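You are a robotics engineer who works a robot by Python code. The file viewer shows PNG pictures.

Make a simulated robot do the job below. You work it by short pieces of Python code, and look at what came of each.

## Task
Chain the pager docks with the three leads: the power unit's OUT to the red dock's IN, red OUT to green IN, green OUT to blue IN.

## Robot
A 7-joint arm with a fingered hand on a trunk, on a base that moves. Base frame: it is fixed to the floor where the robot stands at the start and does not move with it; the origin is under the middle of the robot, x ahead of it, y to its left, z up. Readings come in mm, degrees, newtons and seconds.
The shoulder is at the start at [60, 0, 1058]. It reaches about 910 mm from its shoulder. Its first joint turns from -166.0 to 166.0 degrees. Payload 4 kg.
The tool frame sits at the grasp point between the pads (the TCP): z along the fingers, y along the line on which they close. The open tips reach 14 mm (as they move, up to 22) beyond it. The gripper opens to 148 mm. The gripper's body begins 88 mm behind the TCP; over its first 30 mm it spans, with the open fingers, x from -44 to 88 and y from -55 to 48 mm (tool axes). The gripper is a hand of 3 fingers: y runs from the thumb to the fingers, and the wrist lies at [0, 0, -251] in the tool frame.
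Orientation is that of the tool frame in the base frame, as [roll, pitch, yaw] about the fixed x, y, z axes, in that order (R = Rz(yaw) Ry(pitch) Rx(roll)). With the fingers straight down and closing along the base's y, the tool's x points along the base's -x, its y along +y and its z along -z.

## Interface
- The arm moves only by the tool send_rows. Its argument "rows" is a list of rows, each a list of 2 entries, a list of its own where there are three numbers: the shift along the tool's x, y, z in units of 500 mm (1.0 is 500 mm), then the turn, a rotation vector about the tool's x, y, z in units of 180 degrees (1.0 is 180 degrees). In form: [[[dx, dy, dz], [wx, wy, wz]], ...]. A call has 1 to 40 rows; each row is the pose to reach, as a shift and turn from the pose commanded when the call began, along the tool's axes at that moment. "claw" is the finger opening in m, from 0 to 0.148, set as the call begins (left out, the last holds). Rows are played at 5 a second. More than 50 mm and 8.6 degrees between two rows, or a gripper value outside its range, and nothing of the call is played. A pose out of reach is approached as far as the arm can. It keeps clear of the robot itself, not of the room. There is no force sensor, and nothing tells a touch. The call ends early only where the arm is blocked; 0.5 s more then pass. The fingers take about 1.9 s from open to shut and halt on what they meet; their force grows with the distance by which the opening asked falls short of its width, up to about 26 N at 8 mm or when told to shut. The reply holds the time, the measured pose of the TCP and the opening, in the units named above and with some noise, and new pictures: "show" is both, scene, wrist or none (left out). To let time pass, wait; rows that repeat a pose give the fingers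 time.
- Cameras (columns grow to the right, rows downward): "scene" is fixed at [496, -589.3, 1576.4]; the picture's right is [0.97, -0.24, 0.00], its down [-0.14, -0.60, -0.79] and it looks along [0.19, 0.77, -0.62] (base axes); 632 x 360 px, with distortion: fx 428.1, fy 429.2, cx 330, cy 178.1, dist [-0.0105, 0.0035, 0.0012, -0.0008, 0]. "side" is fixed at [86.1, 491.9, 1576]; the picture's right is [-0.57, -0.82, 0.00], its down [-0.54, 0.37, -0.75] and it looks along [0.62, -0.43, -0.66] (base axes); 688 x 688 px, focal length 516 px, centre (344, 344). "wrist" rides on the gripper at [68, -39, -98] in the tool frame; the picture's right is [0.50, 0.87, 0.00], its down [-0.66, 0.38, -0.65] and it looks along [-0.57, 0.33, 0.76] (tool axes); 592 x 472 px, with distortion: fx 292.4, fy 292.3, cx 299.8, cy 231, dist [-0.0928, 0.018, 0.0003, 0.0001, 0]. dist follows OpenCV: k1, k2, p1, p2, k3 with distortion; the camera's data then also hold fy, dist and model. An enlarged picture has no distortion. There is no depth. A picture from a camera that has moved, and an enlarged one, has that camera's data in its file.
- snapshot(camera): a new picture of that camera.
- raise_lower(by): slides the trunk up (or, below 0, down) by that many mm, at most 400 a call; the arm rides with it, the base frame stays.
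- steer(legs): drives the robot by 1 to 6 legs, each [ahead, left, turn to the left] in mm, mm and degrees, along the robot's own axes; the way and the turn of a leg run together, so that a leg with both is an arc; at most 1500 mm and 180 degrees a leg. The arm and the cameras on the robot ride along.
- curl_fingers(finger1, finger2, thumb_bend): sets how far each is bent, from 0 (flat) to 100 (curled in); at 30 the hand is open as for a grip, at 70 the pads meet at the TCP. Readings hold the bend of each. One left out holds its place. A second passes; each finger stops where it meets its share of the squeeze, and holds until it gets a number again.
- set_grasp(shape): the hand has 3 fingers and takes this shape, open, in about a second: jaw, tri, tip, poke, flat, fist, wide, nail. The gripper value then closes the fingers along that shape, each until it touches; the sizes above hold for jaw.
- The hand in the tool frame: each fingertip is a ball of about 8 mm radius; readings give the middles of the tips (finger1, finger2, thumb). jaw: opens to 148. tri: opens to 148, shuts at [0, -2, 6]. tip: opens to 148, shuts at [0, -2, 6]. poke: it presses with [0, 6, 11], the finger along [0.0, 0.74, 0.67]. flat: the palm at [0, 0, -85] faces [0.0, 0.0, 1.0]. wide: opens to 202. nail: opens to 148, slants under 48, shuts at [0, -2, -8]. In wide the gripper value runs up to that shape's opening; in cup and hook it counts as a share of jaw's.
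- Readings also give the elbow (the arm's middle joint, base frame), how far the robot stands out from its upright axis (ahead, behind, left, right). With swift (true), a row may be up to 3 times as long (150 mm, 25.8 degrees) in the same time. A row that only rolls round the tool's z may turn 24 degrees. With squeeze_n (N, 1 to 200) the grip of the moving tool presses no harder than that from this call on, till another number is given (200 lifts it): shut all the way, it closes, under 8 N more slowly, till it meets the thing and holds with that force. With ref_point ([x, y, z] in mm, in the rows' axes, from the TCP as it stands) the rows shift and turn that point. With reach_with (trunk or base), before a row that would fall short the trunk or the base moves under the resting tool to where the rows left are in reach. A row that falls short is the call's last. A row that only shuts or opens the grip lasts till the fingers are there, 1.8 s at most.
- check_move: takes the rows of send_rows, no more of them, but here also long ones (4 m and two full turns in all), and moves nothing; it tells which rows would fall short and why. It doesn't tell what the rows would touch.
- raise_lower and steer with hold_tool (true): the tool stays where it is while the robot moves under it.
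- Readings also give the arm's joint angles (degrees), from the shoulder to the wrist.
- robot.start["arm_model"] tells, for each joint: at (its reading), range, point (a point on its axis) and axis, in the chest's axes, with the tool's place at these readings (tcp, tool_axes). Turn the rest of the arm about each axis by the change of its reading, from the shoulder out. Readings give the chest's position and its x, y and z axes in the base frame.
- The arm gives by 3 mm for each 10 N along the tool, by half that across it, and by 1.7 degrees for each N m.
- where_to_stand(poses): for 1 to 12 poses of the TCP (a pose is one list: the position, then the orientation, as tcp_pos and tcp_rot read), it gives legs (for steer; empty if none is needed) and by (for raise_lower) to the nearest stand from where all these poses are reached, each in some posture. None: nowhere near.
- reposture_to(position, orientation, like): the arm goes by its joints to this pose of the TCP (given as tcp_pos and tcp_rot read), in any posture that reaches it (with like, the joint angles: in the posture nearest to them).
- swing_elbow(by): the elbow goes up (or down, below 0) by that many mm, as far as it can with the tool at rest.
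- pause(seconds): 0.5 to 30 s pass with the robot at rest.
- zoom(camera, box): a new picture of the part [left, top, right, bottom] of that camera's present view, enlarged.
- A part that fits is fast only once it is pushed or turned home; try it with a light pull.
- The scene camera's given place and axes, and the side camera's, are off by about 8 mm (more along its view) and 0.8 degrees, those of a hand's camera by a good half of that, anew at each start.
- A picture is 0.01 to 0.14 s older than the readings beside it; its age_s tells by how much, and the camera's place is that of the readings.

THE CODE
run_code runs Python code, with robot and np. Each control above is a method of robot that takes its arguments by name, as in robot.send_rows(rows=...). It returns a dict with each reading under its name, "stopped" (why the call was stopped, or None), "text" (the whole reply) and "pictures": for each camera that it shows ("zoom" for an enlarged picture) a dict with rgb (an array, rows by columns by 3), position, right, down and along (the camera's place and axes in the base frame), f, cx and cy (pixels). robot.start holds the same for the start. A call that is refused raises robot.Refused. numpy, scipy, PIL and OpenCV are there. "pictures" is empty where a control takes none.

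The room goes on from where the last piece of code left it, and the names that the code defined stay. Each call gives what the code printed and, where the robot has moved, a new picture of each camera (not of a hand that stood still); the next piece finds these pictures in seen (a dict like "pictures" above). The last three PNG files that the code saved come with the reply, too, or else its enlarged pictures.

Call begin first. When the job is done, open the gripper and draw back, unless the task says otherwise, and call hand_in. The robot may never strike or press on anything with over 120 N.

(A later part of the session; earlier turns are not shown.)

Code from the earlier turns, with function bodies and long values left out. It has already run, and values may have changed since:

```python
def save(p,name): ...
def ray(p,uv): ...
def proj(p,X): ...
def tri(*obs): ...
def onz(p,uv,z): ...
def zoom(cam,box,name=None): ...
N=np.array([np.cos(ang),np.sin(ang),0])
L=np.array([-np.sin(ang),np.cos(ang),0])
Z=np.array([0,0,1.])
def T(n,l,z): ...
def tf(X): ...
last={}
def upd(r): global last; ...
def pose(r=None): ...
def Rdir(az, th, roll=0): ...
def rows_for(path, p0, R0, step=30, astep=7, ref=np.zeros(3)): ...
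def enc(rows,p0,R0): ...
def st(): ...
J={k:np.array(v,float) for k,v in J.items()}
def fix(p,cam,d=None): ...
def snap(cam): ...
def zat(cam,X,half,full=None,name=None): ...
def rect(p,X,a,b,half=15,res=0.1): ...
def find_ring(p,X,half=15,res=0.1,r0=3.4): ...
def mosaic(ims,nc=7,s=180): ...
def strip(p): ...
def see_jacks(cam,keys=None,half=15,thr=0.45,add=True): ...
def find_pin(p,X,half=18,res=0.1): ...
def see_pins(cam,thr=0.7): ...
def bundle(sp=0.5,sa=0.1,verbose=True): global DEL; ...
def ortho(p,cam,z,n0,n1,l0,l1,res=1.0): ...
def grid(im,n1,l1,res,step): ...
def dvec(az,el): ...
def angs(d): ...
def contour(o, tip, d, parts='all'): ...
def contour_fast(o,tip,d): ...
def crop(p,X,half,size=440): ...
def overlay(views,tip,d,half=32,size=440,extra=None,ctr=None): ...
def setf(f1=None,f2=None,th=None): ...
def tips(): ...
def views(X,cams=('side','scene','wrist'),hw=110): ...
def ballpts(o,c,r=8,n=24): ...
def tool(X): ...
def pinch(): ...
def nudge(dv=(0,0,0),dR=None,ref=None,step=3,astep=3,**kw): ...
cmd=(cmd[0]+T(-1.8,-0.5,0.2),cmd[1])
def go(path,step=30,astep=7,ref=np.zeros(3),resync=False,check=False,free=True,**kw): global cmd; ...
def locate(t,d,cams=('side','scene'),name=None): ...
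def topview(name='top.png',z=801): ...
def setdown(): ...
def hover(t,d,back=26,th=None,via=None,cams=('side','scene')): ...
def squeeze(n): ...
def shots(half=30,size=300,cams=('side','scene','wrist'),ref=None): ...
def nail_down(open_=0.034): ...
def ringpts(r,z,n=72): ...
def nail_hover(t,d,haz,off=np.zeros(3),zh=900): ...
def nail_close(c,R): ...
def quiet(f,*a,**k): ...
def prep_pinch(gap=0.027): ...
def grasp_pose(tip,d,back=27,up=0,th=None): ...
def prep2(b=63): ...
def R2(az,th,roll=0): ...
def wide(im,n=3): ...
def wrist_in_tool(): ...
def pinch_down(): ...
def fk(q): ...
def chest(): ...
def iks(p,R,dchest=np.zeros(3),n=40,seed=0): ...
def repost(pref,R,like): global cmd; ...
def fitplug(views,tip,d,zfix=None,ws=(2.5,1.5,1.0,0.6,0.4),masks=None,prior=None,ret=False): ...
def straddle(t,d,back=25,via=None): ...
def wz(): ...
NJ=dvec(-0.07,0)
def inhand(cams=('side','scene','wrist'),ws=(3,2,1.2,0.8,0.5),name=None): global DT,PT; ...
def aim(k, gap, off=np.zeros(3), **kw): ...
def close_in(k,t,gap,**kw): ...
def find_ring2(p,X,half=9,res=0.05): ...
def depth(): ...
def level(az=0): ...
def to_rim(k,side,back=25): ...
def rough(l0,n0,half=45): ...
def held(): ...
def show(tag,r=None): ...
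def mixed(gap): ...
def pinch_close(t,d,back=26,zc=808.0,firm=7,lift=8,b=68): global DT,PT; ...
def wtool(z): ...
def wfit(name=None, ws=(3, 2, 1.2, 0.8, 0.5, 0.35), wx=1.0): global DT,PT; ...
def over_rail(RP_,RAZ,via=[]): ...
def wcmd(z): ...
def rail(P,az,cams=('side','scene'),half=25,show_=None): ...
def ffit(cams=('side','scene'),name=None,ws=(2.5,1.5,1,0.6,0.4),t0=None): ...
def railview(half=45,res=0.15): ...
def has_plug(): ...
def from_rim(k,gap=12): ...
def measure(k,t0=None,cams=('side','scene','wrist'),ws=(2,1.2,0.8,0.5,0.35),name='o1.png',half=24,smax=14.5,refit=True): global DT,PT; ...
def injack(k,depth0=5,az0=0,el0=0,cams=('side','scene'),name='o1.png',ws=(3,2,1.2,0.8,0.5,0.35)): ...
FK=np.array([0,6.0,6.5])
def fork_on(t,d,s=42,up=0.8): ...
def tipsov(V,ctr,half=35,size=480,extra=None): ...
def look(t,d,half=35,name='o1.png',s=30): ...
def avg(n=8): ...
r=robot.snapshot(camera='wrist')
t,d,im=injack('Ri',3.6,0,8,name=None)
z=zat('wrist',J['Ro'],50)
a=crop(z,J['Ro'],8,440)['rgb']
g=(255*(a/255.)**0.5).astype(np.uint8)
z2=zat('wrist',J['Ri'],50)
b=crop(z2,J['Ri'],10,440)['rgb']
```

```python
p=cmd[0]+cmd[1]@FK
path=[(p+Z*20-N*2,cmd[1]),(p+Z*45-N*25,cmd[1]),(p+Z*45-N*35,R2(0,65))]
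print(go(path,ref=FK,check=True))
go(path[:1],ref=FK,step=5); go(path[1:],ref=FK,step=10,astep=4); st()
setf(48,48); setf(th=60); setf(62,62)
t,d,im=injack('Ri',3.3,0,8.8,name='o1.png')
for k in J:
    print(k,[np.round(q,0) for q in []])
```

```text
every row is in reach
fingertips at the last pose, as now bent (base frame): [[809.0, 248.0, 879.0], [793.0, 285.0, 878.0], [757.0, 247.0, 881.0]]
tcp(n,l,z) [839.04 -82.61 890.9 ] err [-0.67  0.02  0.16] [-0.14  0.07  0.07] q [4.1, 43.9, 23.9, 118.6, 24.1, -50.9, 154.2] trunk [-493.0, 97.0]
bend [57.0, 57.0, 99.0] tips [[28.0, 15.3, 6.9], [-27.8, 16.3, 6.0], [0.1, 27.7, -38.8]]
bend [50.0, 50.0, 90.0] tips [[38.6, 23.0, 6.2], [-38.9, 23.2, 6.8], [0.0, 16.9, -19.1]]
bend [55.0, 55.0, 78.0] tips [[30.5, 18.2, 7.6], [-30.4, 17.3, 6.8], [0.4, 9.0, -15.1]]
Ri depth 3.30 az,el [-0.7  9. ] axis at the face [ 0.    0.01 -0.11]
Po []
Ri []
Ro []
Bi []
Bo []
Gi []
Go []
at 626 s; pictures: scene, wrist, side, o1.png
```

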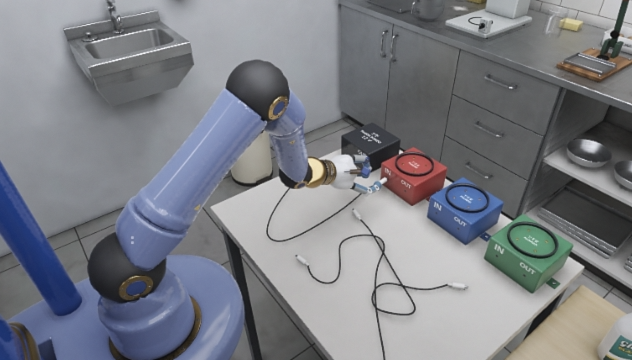

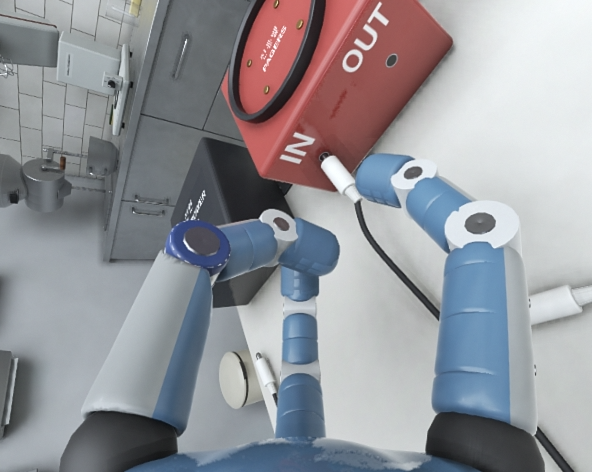

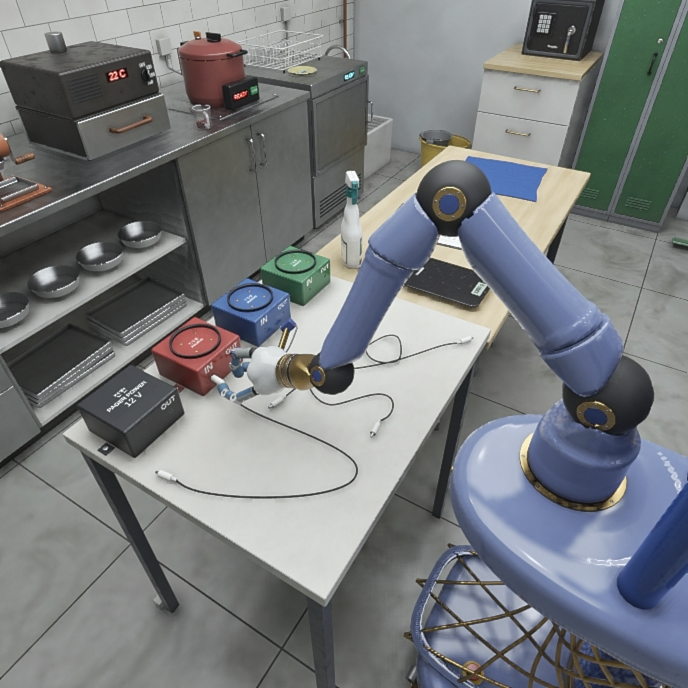

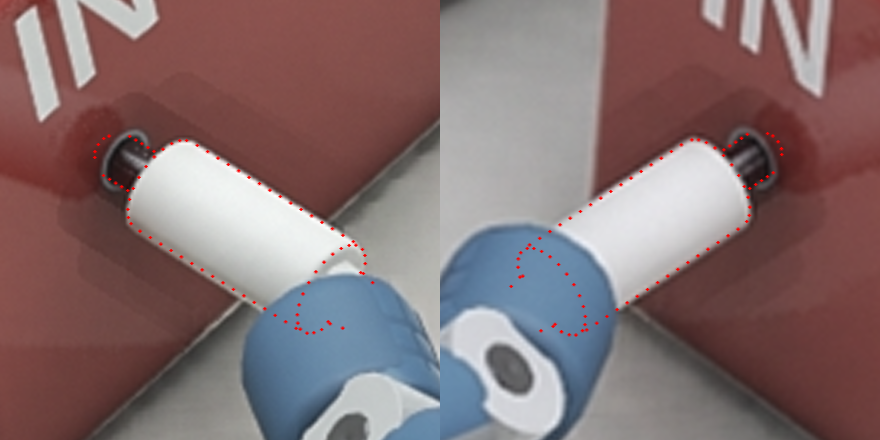

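```python
upd(robot.pause(seconds=2.5)); print(last['bend'],last['fingertips'])
RC65=R2(0,65); Zt=Z@RC65; Nt=N@RC65; print(Zt,Nt)
CG=np.array([0,6.2,6.0])+3.0*Zt
def look3(t,d,half=35,name='o1.png',s=26):
    V=views(t-d*25,cams=('side','scene','wrist'),hw=120)
    p,R=cmd
    pts=np.array([p+R@np.array(x) for x in last['fingertips']]); 
    up=Z-d*(d@Z); up/=np.linalg.norm(up); lf=np.cross(up,d)
    print('tips about the plug (s,left,up)',np.round([[-(x-t)@d,(x-t)@lf,(x-t)@up] for x in pts],1).tolist())
    im=overlay(V,t,d,half=half,extra=pts,ctr=t-d*s)
    if name: save(im,name)
    return im
p=t-d*40.5
path=[(p+Z*25-N*3,RC65),(p+Z*8,RC65),(p,RC65)]
print(go(path,ref=CG,check=True))
if abs(last['bend'][2]-60)<2:
    go(path[:1],ref=CG,step=7); upd(robot.pause(seconds=0.5)); go(path[1:2],ref=CG,step=4); go(path[2:],ref=CG,step=3); upd(robot.pause(seconds=0.5)); st()
    t,d,im=injack('Ri',3.3,0,8.8,name=None)
    im=look3(t,d)
```

```text
[62.0, 62.0, 62.0] [[20.3, 11.6, 6.3], [-19.9, 11.4, 6.5], [-0.4, -15.5, 0.9]]
[ 0.   -0.91 -0.42] [-0.   -0.42  0.91]
every row is in reach
fingertips at the last pose, as now bent (base frame): [[834.0, 259.0, 823.0], [818.0, 296.0, 824.0], [832.0, 281.0, 850.0]]
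at 629 s; pictures: scene, wrist, side
```

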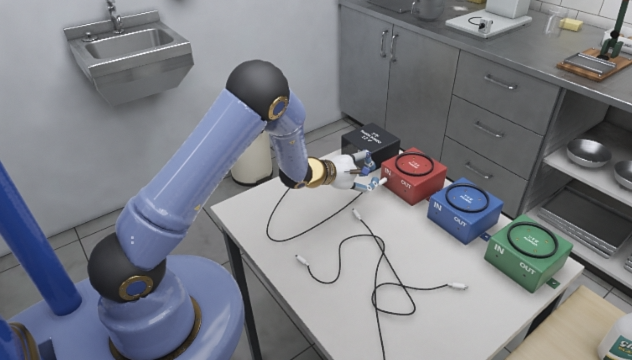

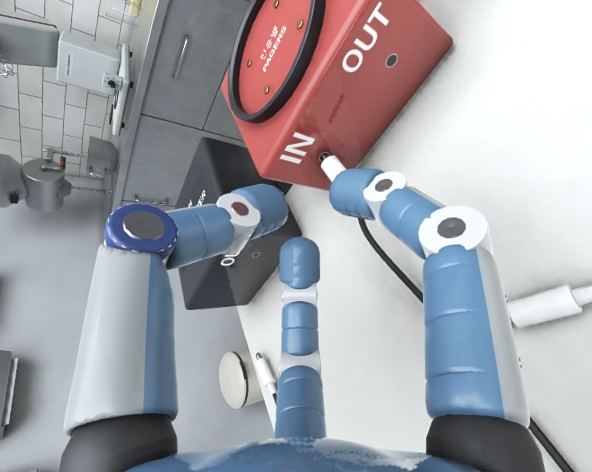

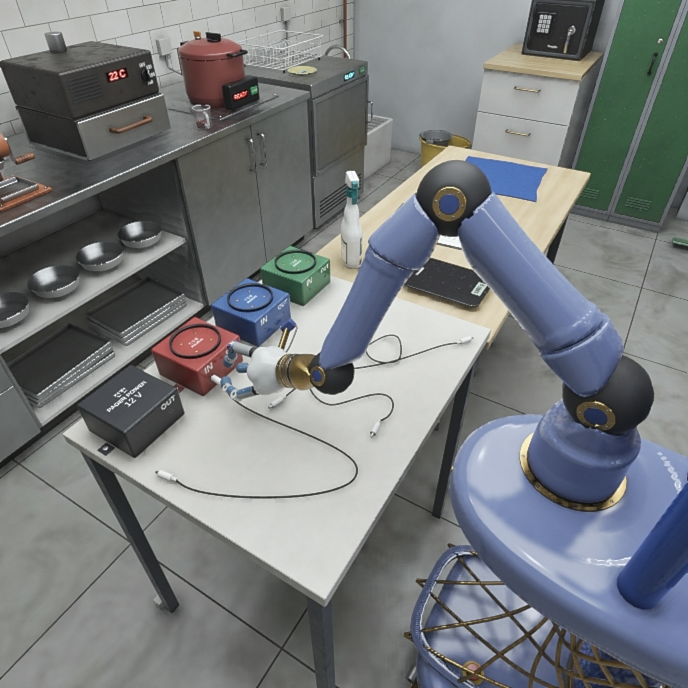

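```python
for i in range(3):
    upd(robot.pause(seconds=1.0)); print(last['bend'],last['fingertips'])
```

```text
[62.0, 62.0, 60.0] [[20.3, 11.6, 6.3], [-19.9, 11.4, 6.5], [-0.7, -26.0, 6.4]]
[62.0, 62.0, 60.0] [[20.3, 11.6, 6.3], [-19.9, 11.4, 6.5], [-0.7, -26.0, 6.4]]
[62.0, 62.0, 60.0] [[20.3, 11.6, 6.3], [-19.9, 11.4, 6.5], [-0.7, -26.0, 6.4]]
at 632 s; pictures: scene, wrist, side
```

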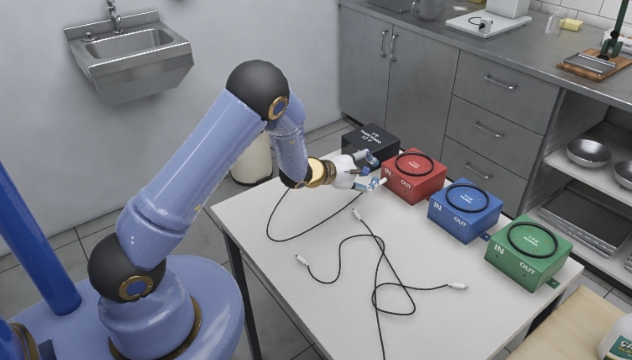

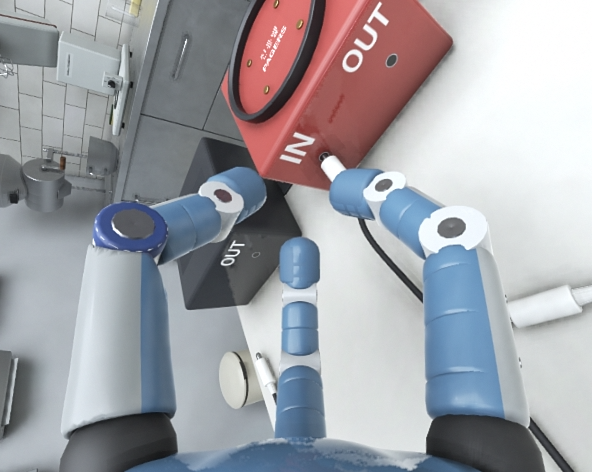

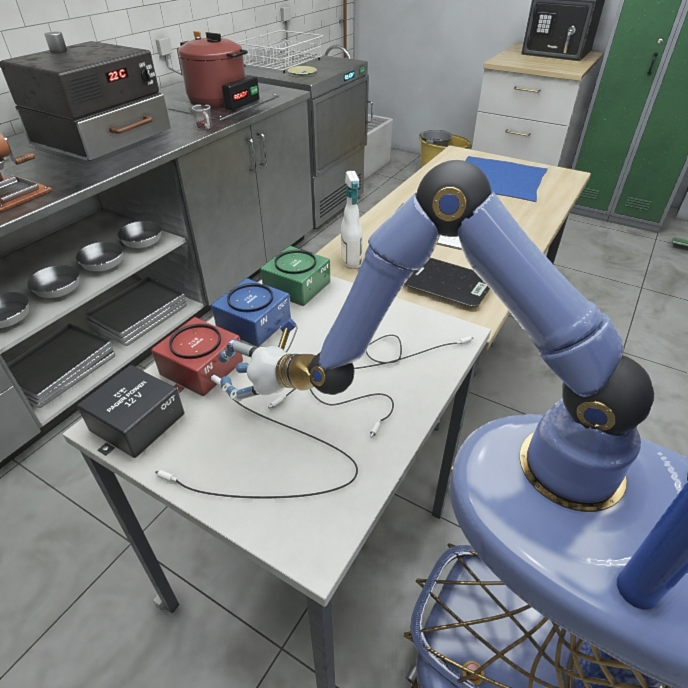

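```python
go(path[:1],ref=CG,step=7); upd(robot.pause(seconds=0.5)); go(path[1:2],ref=CG,step=4); go(path[2:],ref=CG,step=3); upd(robot.pause(seconds=0.5)); st()
t,d,im=injack('Ri',3.3,0,8.8,name=None)
im=look3(t,d)
```

```text
tcp(n,l,z) [866.18 -82.87 836.4 ] err [-0.38 -0.05  0.22] [ 0.07 -0.14  0.07] q [3.8, 54.7, 22.7, 110.4, 19.6, -53.0, 154.7] trunk [-493.0, 97.0]
Ri depth 3.42 az,el [-0.1  8.4] axis at the face [ 0.    0.24 -0.52]
tips about the plug (s,left,up) [[43.7, -20.2, -7.5], [43.6, 20.0, -7.5], [23.0, 0.8, 23.8]]
at 637 s; pictures: scene, wrist, side, o1.png
```

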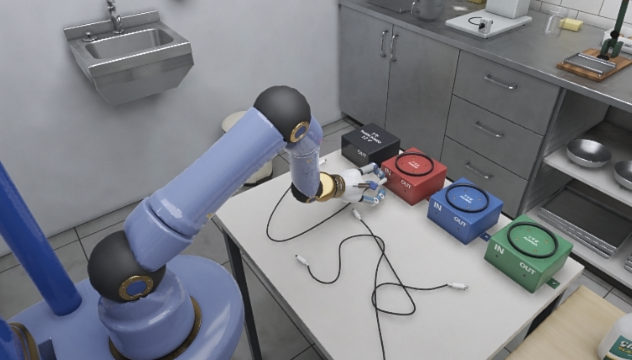

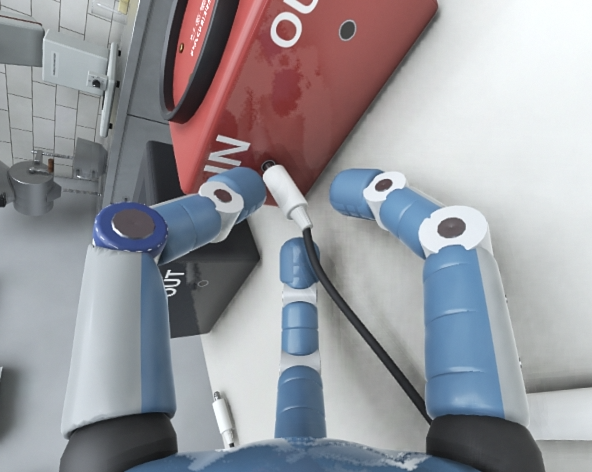

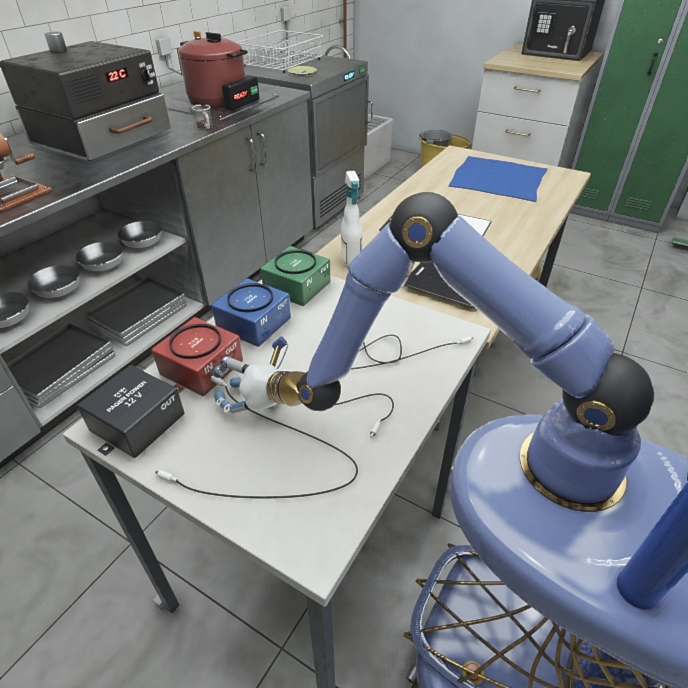

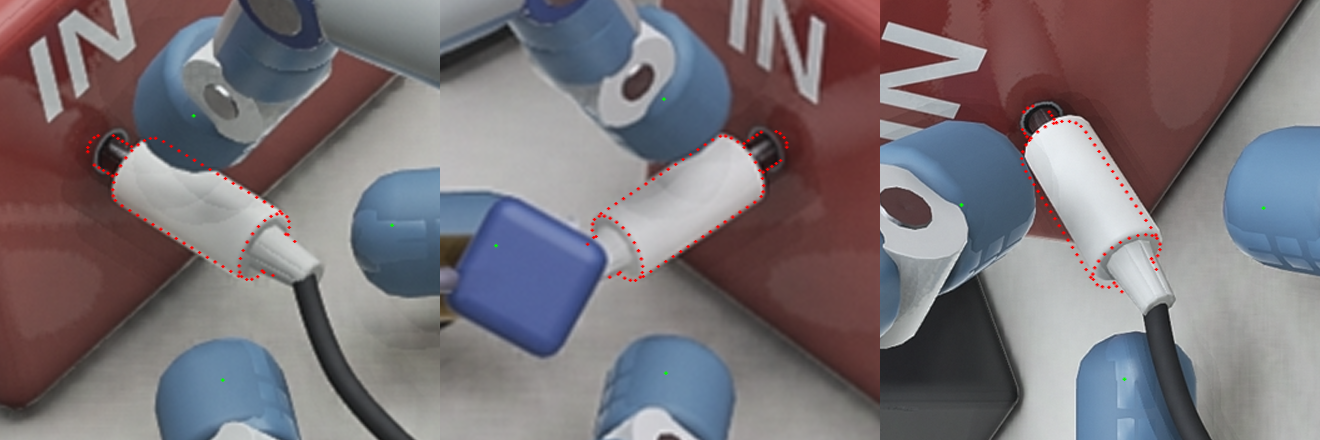

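```python
def settle(n=4):
    for i in range(n):
        b=list(last['bend']); upd(robot.pause(seconds=0.5))
        if list(last['bend'])==b: break
    print('bend',last['bend'],last['fingertips'])
setf(68.2,68.2,66.0); settle()
t,d,im=injack('Ri',3.3,0,8.4,name=None); im0=look3(t,d,name=None)
p=J['Ri']+NJ*(3.5-40.0)
go([(p,RC65)],ref=CG,step=1.5,free=False)
setf(th=68); settle(); st()
t,d,im=injack('Ri',3.5,0,0,name=None); im=look3(t,d,name=None)
save(np.vstack([im0,im]),'o1.png')
```

```text
bend [65.0, 65.0, 65.0] tips [[15.0, 9.0, 5.9], [-15.6, 8.4, 6.8], [0.2, -18.6, 6.9]]
bend [68.0, 67.0, 66.0] [[11.0, 5.5, 5.9], [-10.8, 5.0, 5.8], [-0.3, -16.6, 6.6]]
Ri depth 3.67 az,el [-1.   7.3] axis at the face [ 0.    0.1  -0.89]
tips about the plug (s,left,up) [[40.7, -11.3, -2.6], [40.9, 10.5, -2.1], [28.5, 0.2, 15.8]]
bend [68.0, 68.0, 68.0] tips [[10.1, 6.0, 6.4], [-10.8, 5.0, 5.8], [0.3, -12.5, 5.3]]
bend [68.0, 68.0, 68.0] [[10.1, 6.0, 6.4], [-10.8, 5.0, 5.8], [0.3, -12.5, 5.3]]
tcp(n,l,z) [866.82 -83.16 842.3 ] err [-0.02  0.07  0.28] [ 0.1 -0.2  0.1] q [3.9, 53.8, 22.9, 110.7, 20.1, -52.6, 154.4] trunk [-493.0, 97.0]
Ri depth 3.47 az,el [-3.2  7.4] axis at the face [-0.   -0.36  0.54]
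tips about the plug (s,left,up) [[39.1, -11.7, 1.0], [40.2, 9.2, 2.4], [30.7, -1.5, 17.3]]
at 645 s; pictures: scene, wrist, side, o1.png
```

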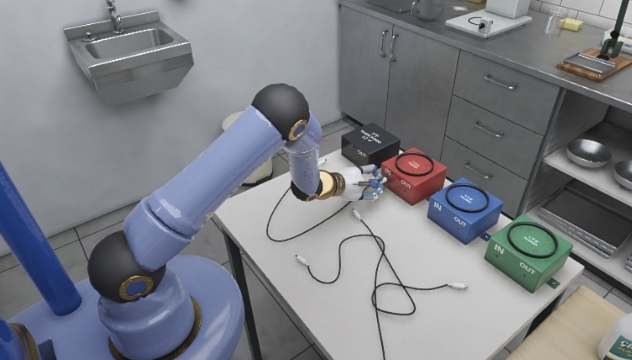

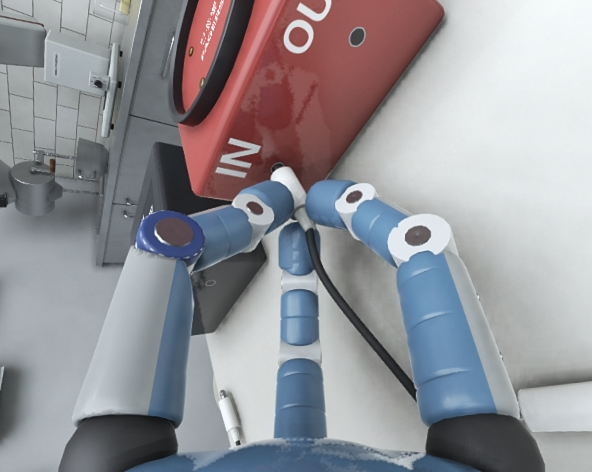

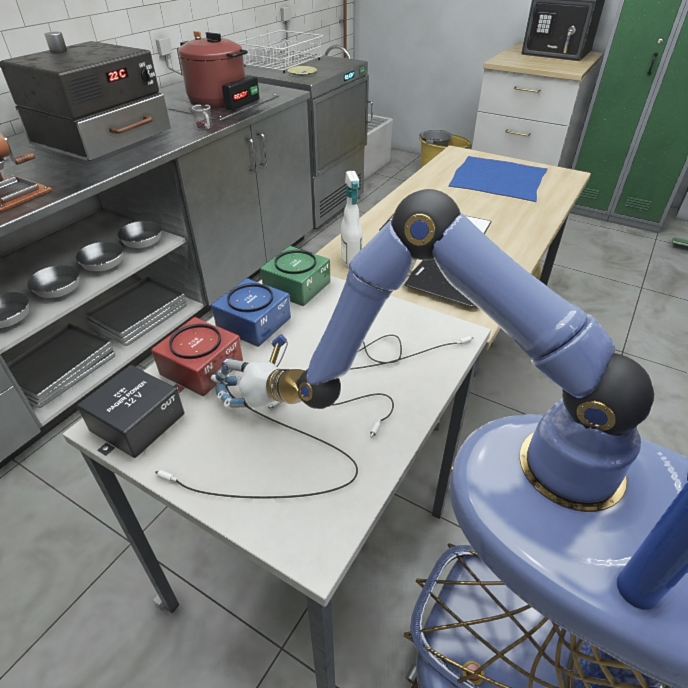

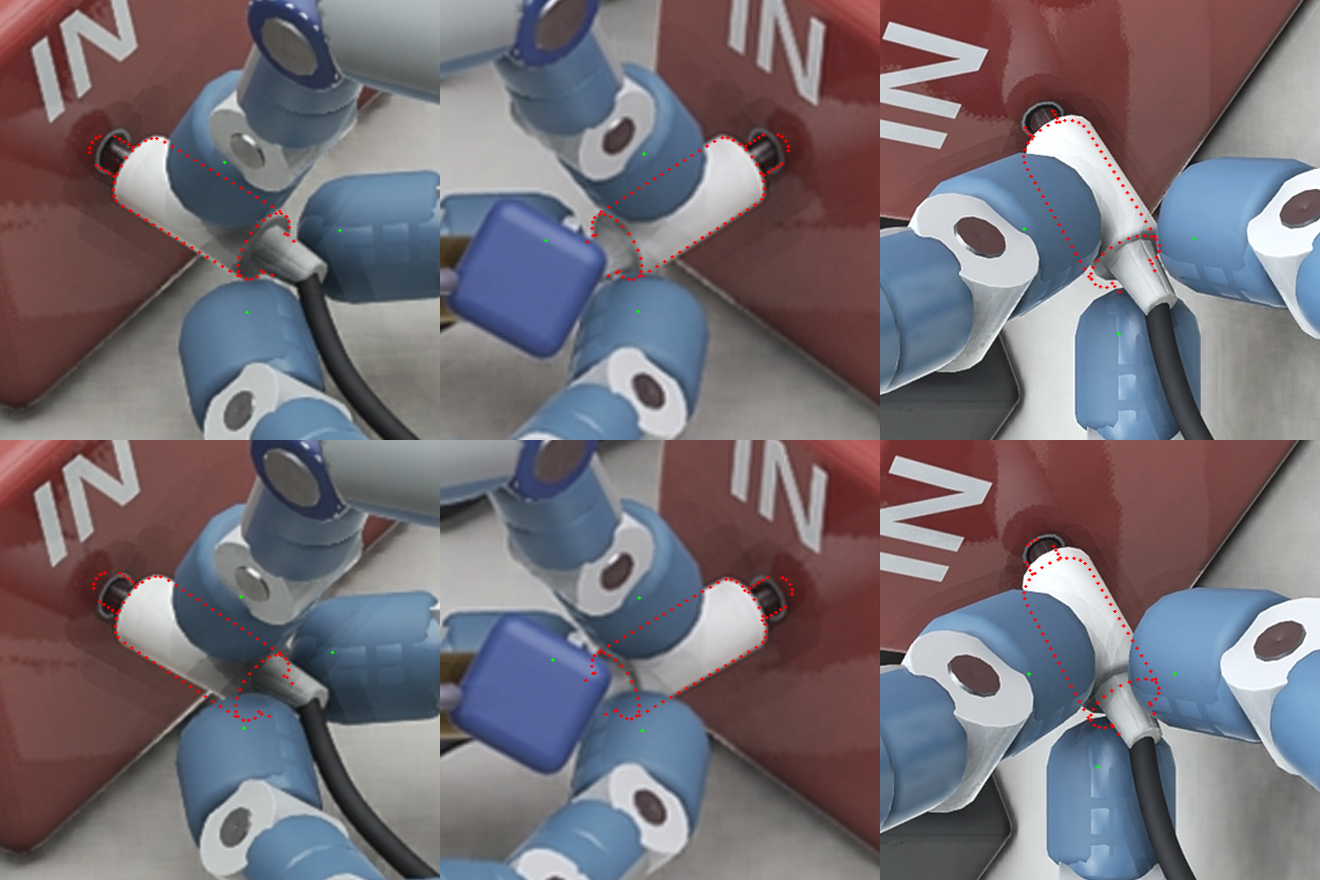

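```python
def ideal(k,dep,az=0,el=0,name='o1.png',half=30,s=24,cams=('side','scene','wrist')):
    d=dvec(az,el); t=J[k]+d*dep
    V=views(J[k]-NJ*20,cams=cams,hw=120)
    for i,cam in enumerate(cams):
        if cam=='wrist':
            z=V[i]; q=wcmd(z); V[i]=q
    up=Z-d*(d@Z); up/=np.linalg.norm(up); lf=np.cross(up,d)
    a=np.linspace(0,2*np.pi,14,endpoint=False)[:,None]; ring=lf*np.cos(a)+up*np.sin(a)
    ex=np.vstack([t-d*44.1+2.25*ring,J[k]+3.75*ring])
    im=overlay(V,t,d,half=half,extra=ex,ctr=J[k]-NJ*(s-3.5))
    if name: save(im,name)
    return im
im=ideal('Ri',3.5)
```

```text
at 645 s; pictures: o1.png
```

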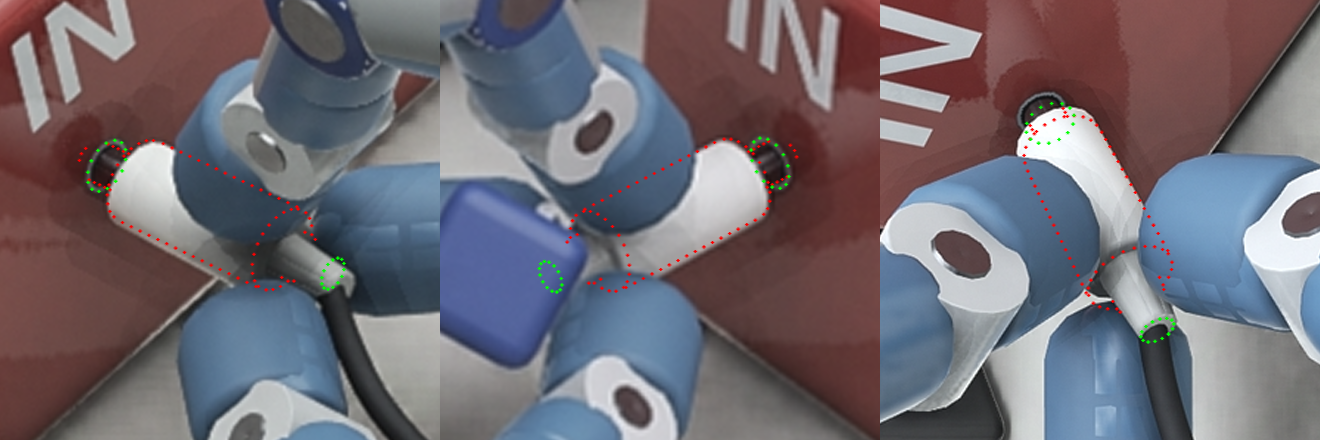

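```python
def dep(k,d0s=(3.5,6,9),cams=('side','scene')):
    V=views(J[k]-NJ*12,cams=cams,hw=90); out=[]
    for d0 in d0s:
        m=lambda P,K:((P-J[k])@NJ<-0.3)&((P[0]-P)@NJ<13)
        def prior(t,d): x=t-d*((t-J[k])@NJ)/(d@NJ); return np.concatenate([np.tile((x-J[k])*1.0,2),np.tile((d-NJ)*20,3)])
        try:
            t,d=fitplug(V,J[k]+NJ*d0,NJ.copy(),ws=(2,1.2,0.8,0.5,0.35),masks=[m]*len(V),prior=prior); out.append(round(float((t-J[k])@NJ),2))
        except Exception as e: out.append(None)
    print(k,'depth fits',out); return out
squeeze(22); setf(68.8,68.8,68.3); st()
ims=[]
for i in range(2):
    nudge(N*3.0,ref=CG,free=False,step=1.5); st(); print(last['bend'],last['fingertips']); dep('Ri')
    ims.append(ideal('Ri',3.5,name=None))
save(np.vstack(ims),'o1.png')
```

```text
bend [68.0, 68.0, 68.0] tips [[9.5, 4.9, 6.2], [-9.8, 5.7, 5.5], [0.3, -12.5, 5.3]]
tcp(n,l,z) [866.95 -83.11 842.3 ] err [0.11 0.12 0.28] [ 0.1 -0.2  0.1] q [3.9, 53.8, 22.9, 110.7, 20.0, -52.6, 154.4] trunk [-493.0, 97.0]
tcp(n,l,z) [868.38 -83.09 841.3 ] err [-1.46  0.14 -0.72] [ 0.1 -0.1  0.1] q [3.9, 53.9, 22.9, 110.3, 20.2, -52.1, 154.2] trunk [-493.0, 97.0]
[68.0, 68.0, 69.0] [[9.7, 6.7, 7.6], [-9.8, 5.7, 5.5], [0.8, -10.8, 6.9]]
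Ri depth fits [3.52, 3.53, 3.52]
tcp(n,l,z) [871.46 -82.81 841.3 ] err [-1.38  0.41 -0.72] [ 0.1 -0.1  0.1] q [3.9, 54.0, 22.8, 109.8, 20.3, -51.6, 154.0] trunk [-493.0, 97.0]
[68.0, 68.0, 67.0] [[11.2, 5.1, 4.5], [-10.4, 5.8, 5.2], [0.8, -12.9, 5.3]]
Ri depth fits [4.1, 4.1, 6.95]
at 649 s; pictures: scene, wrist, side, o1.png
```

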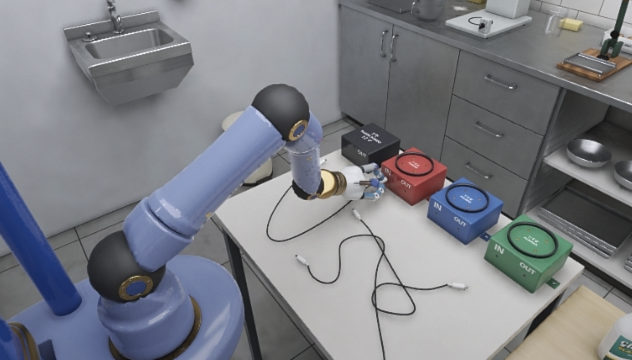

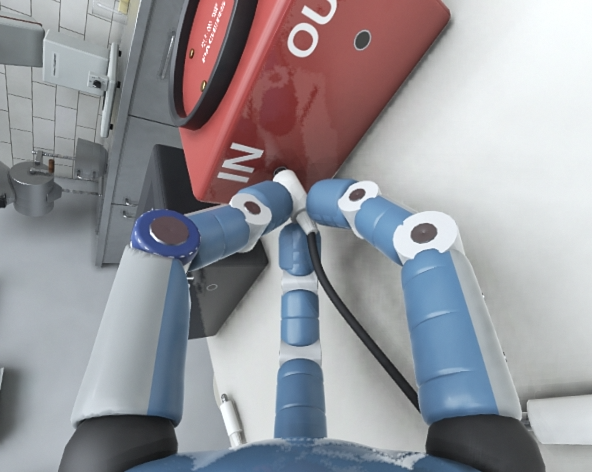

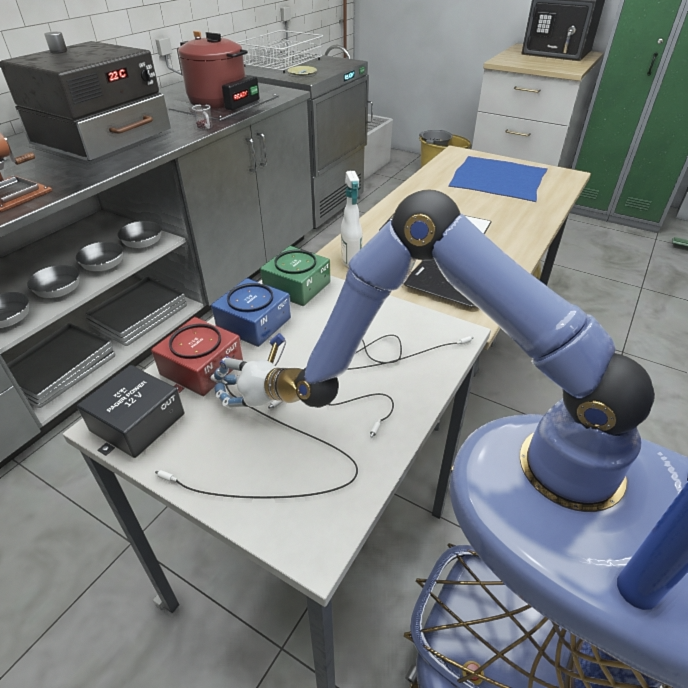

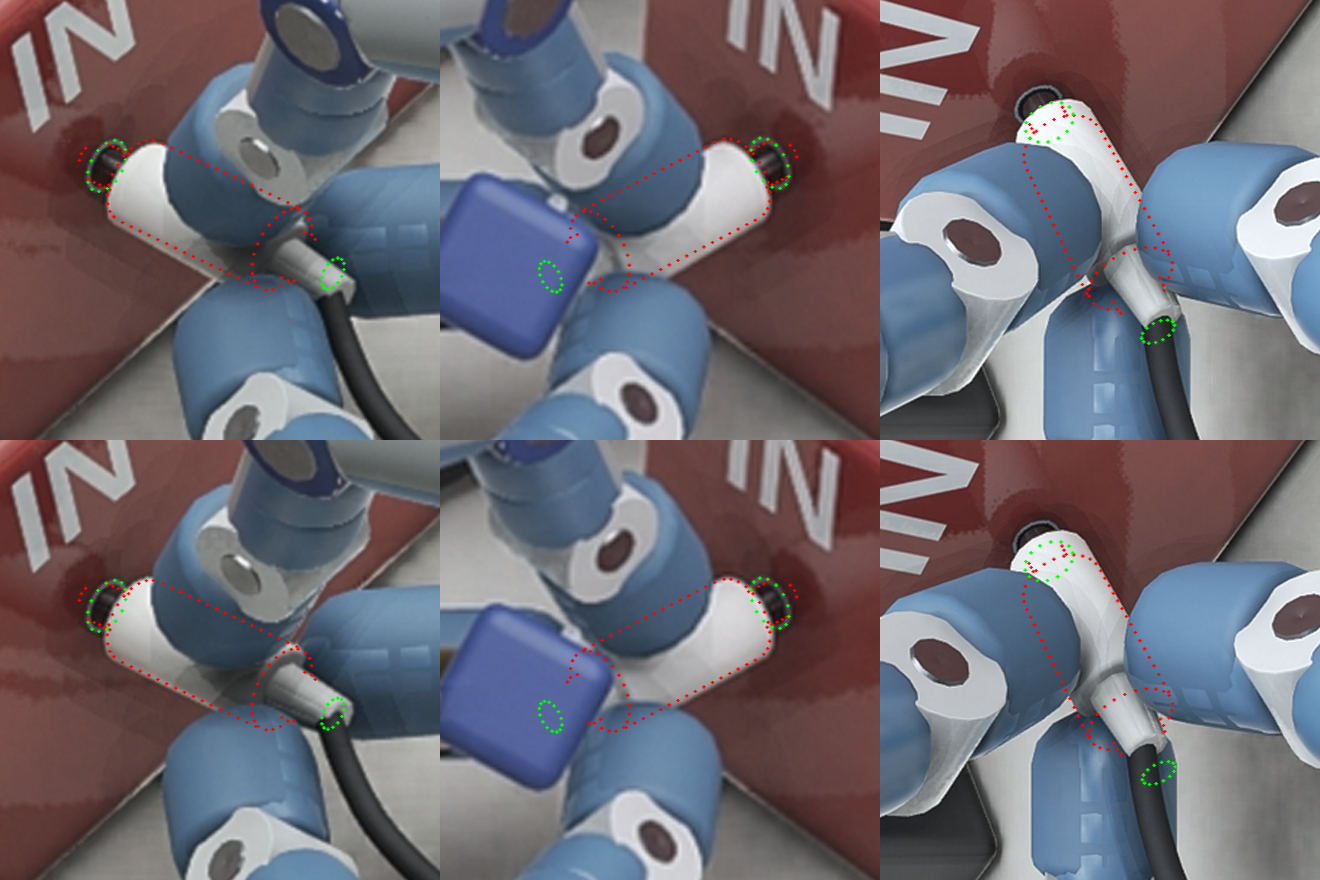

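```python
squeeze(26); setf(70,70,70); st(); dep('Ri')
ims=[ideal('Ri',3.5,name=None)]
nudge(N*3.0,ref=CG,free=False,step=1.5); st(); print(last['bend'],last['fingertips']); dep('Ri')
ims.append(ideal('Ri',6,name=None))
save(np.vstack(ims),'o1.png')
```

```text
bend [67.0, 68.0, 70.0] tips [[10.2, 4.2, 7.1], [-7.9, 5.3, 8.3], [-0.6, -9.3, 6.3]]
tcp(n,l,z) [869.59 -83.08 841.7 ] err [-3.25  0.15 -0.32] [0.1 0.  0.1] q [3.9, 53.9, 22.9, 110.0, 20.3, -51.7, 154.1] trunk [-493.0, 97.0]
Ri depth fits [4.84, 4.84, 4.84]
tcp(n,l,z) [871.7  -83.25 841.6 ] err [-4.14 -0.02 -0.42] [0.1 0.2 0.1] q [3.9, 54.1, 22.8, 109.5, 20.4, -51.3, 153.9] trunk [-493.0, 97.0]
[68.0, 68.0, 68.0] [[10.2, 6.3, 6.5], [-9.7, 6.6, 5.8], [0.3, -8.6, 5.0]]
Ri depth fits [5.18, 5.18, 1.37]
at 652 s; pictures: scene, wrist, side, o1.png
```

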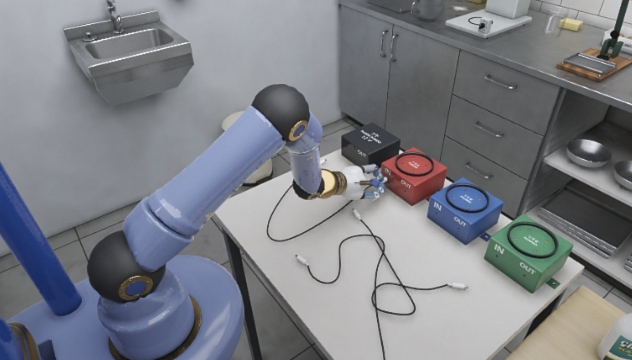

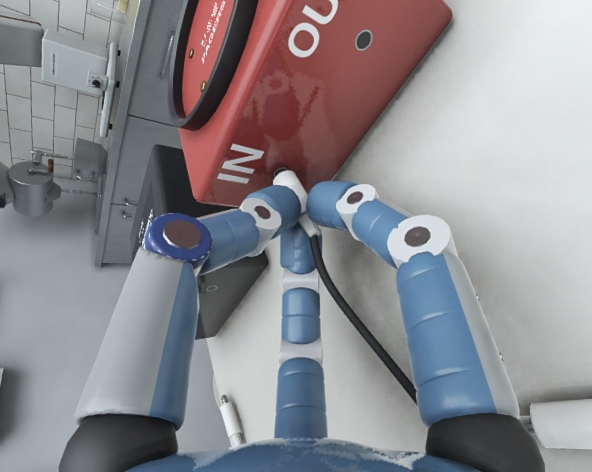

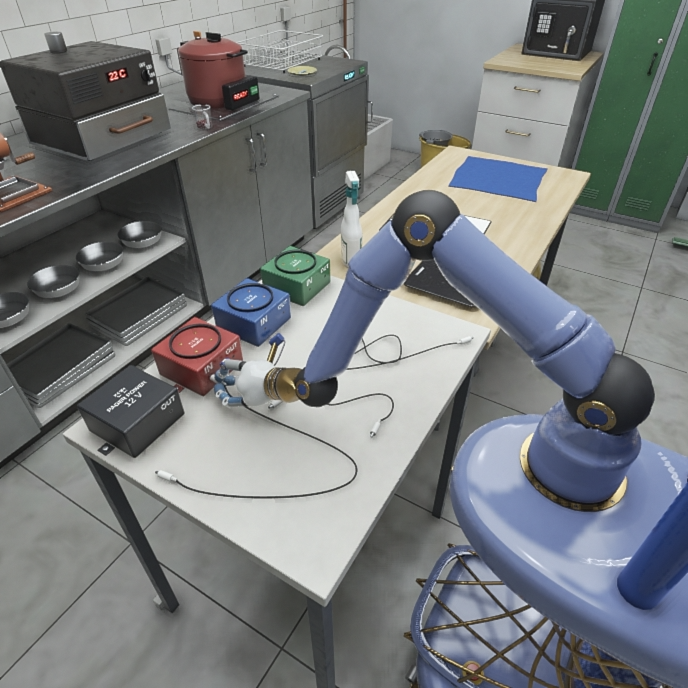

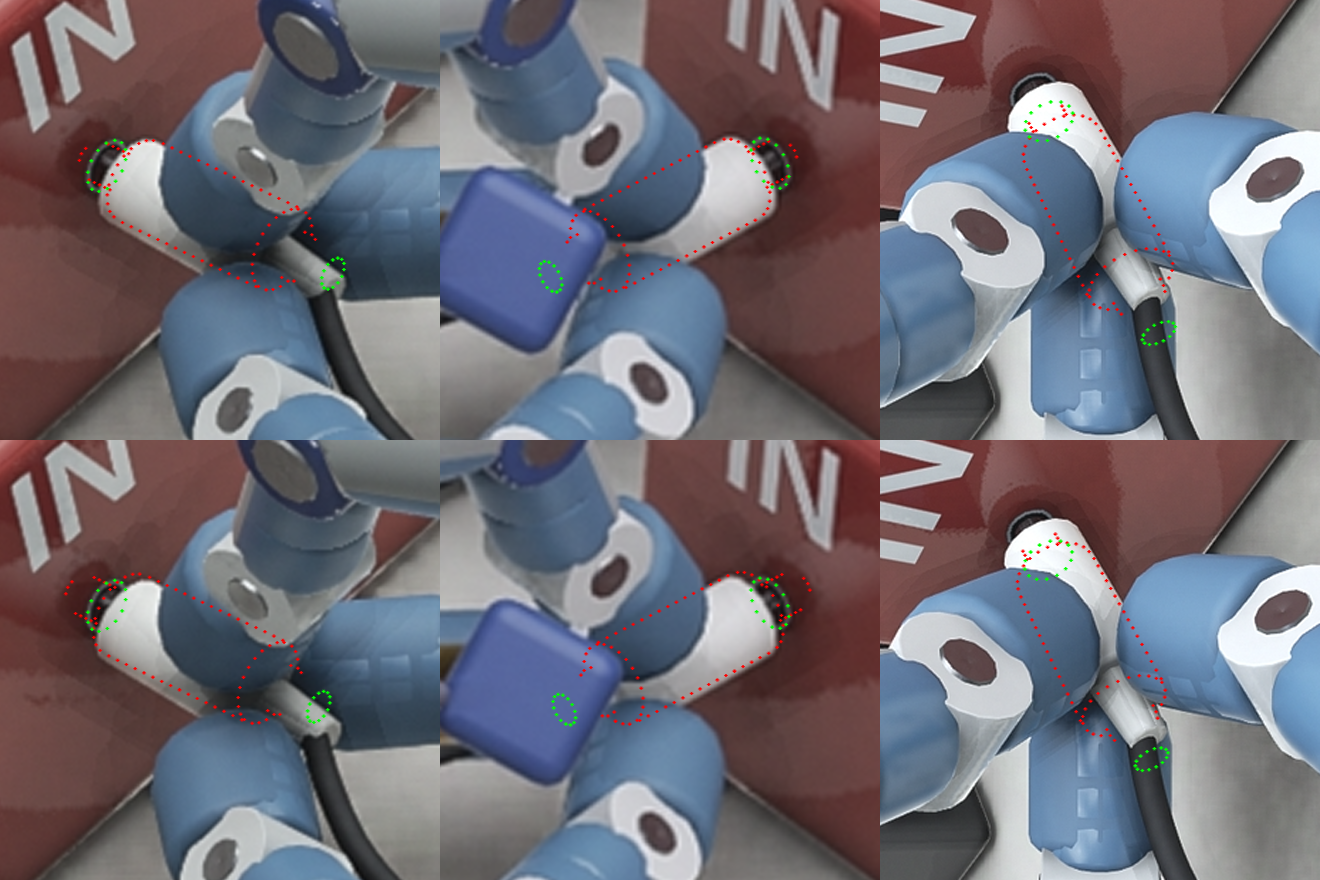

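```python
nudge(Z*3.5,ref=CG,free=False,step=1.2); st(); print(last['bend'],last['fingertips']); o=dep('Ri')
ims=[ideal('Ri',o[1],name=None)]
save(np.vstack(ims),'o1.png')
```

```text
off by [-5.11  1.72 -0.62] 0.3 None
tcp(n,l,z) [870.73 -81.5  844.9 ] err [-5.11  1.72 -0.62] [0.2 0.1 0.2] q [2.8, 53.0, 21.6, 109.7, 20.6, -50.5, 155.0] trunk [-493.0, 97.0]
[68.0, 67.0, 70.0] [[9.6, 4.3, 7.9], [-9.2, 5.4, 7.8], [0.3, -10.5, 8.7]]
Ri depth fits [7.87, 7.86, 7.87]
at 653 s; pictures: scene, wrist, side, o1.png
```

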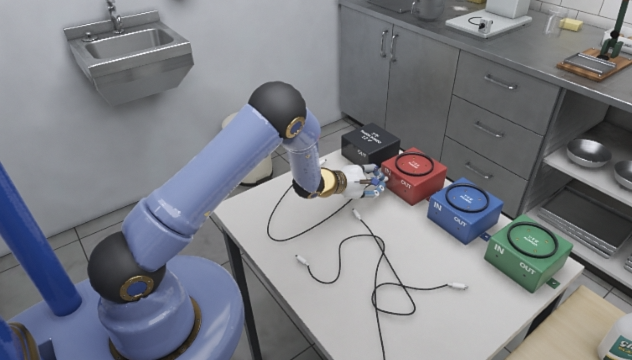

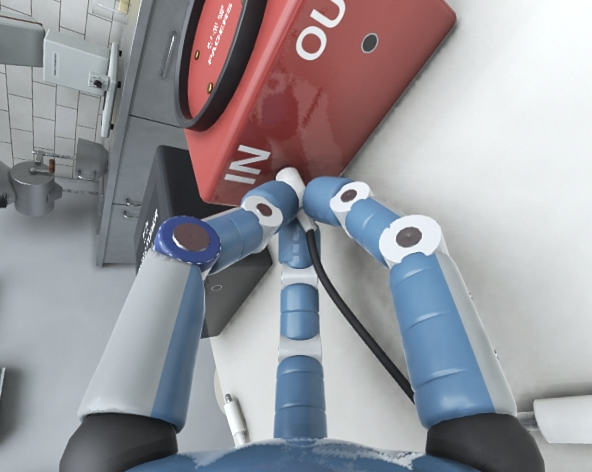

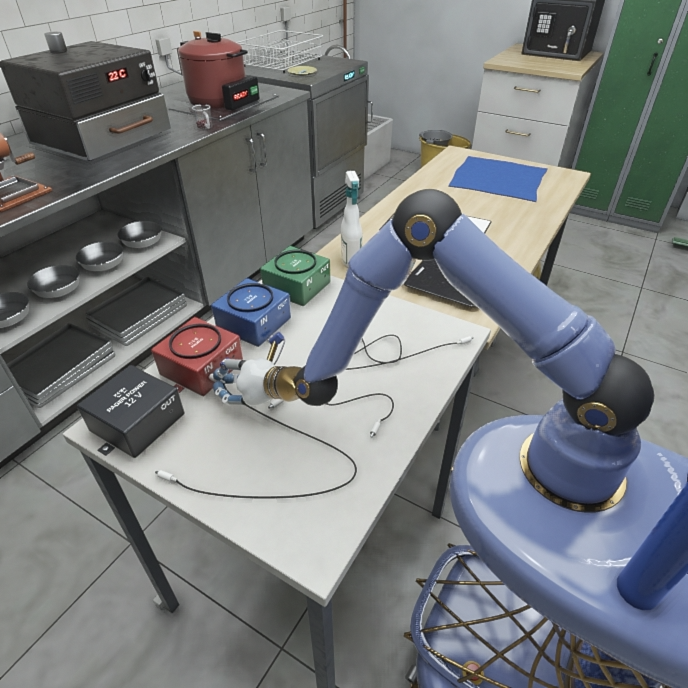

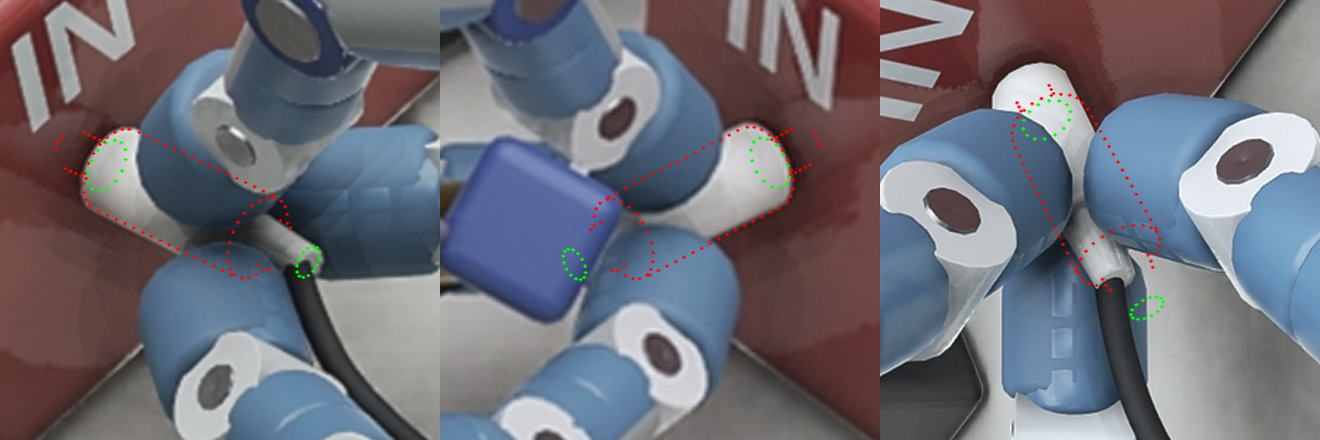

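```python
p=cmd[0]+cmd[1]@CG; R=cmd[1]
go([(p+N*1.5-L*0.8,R),(p+N*2.5-L*1.0,R)],ref=CG,free=False,step=1.3); st(); print(last['bend'],last['fingertips']); o=dep('Ri',(7,8,9))
ims=[ideal('Ri',o[1],name=None)]
p=cmd[0]+cmd[1]@CG
go([(p+Z*1.0,R),(p-L*1.0,R),(p-Z*1.0,R),(p+L*1.0,R),(p,R)],ref=CG,free=False,step=1.0); st(); print(last['bend'],last['fingertips']); o=dep('Ri',(7,8,9))
ims+=[ideal('Ri',o[1],name=None)]
save(np.vstack(ims),'o1.png')
```

```text
off by [-5.44  2.19  0.28] 0.4 None
tcp(n,l,z) [872.9  -82.03 845.8 ] err [-5.44  2.19  0.28] [0.2 0.1 0.3] q [2.9, 53.0, 21.6, 109.4, 20.7, -50.0, 154.8] trunk [-493.0, 97.0]
[68.0, 68.0, 70.0] [[9.6, 4.3, 7.9], [-9.2, 5.4, 7.8], [0.3, -10.5, 8.7]]
Ri depth fits [5.54, 8.97, 6.08]
off by [-6.3   0.28 -1.52] 0.4 None
tcp(n,l,z) [872.05 -83.95 844.  ] err [-6.3   0.28 -1.52] [0.2 0.1 0.3] q [2.9, 53.2, 21.6, 109.3, 20.6, -50.2, 154.8] trunk [-493.0, 97.0]
[68.0, 68.0, 70.0] [[9.6, 4.3, 7.9], [-9.2, 5.4, 7.8], [0.3, -10.5, 8.7]]
Ri depth fits [6.16, 7.78, 8.99]
at 655 s; pictures: scene, wrist, side, o1.png
```

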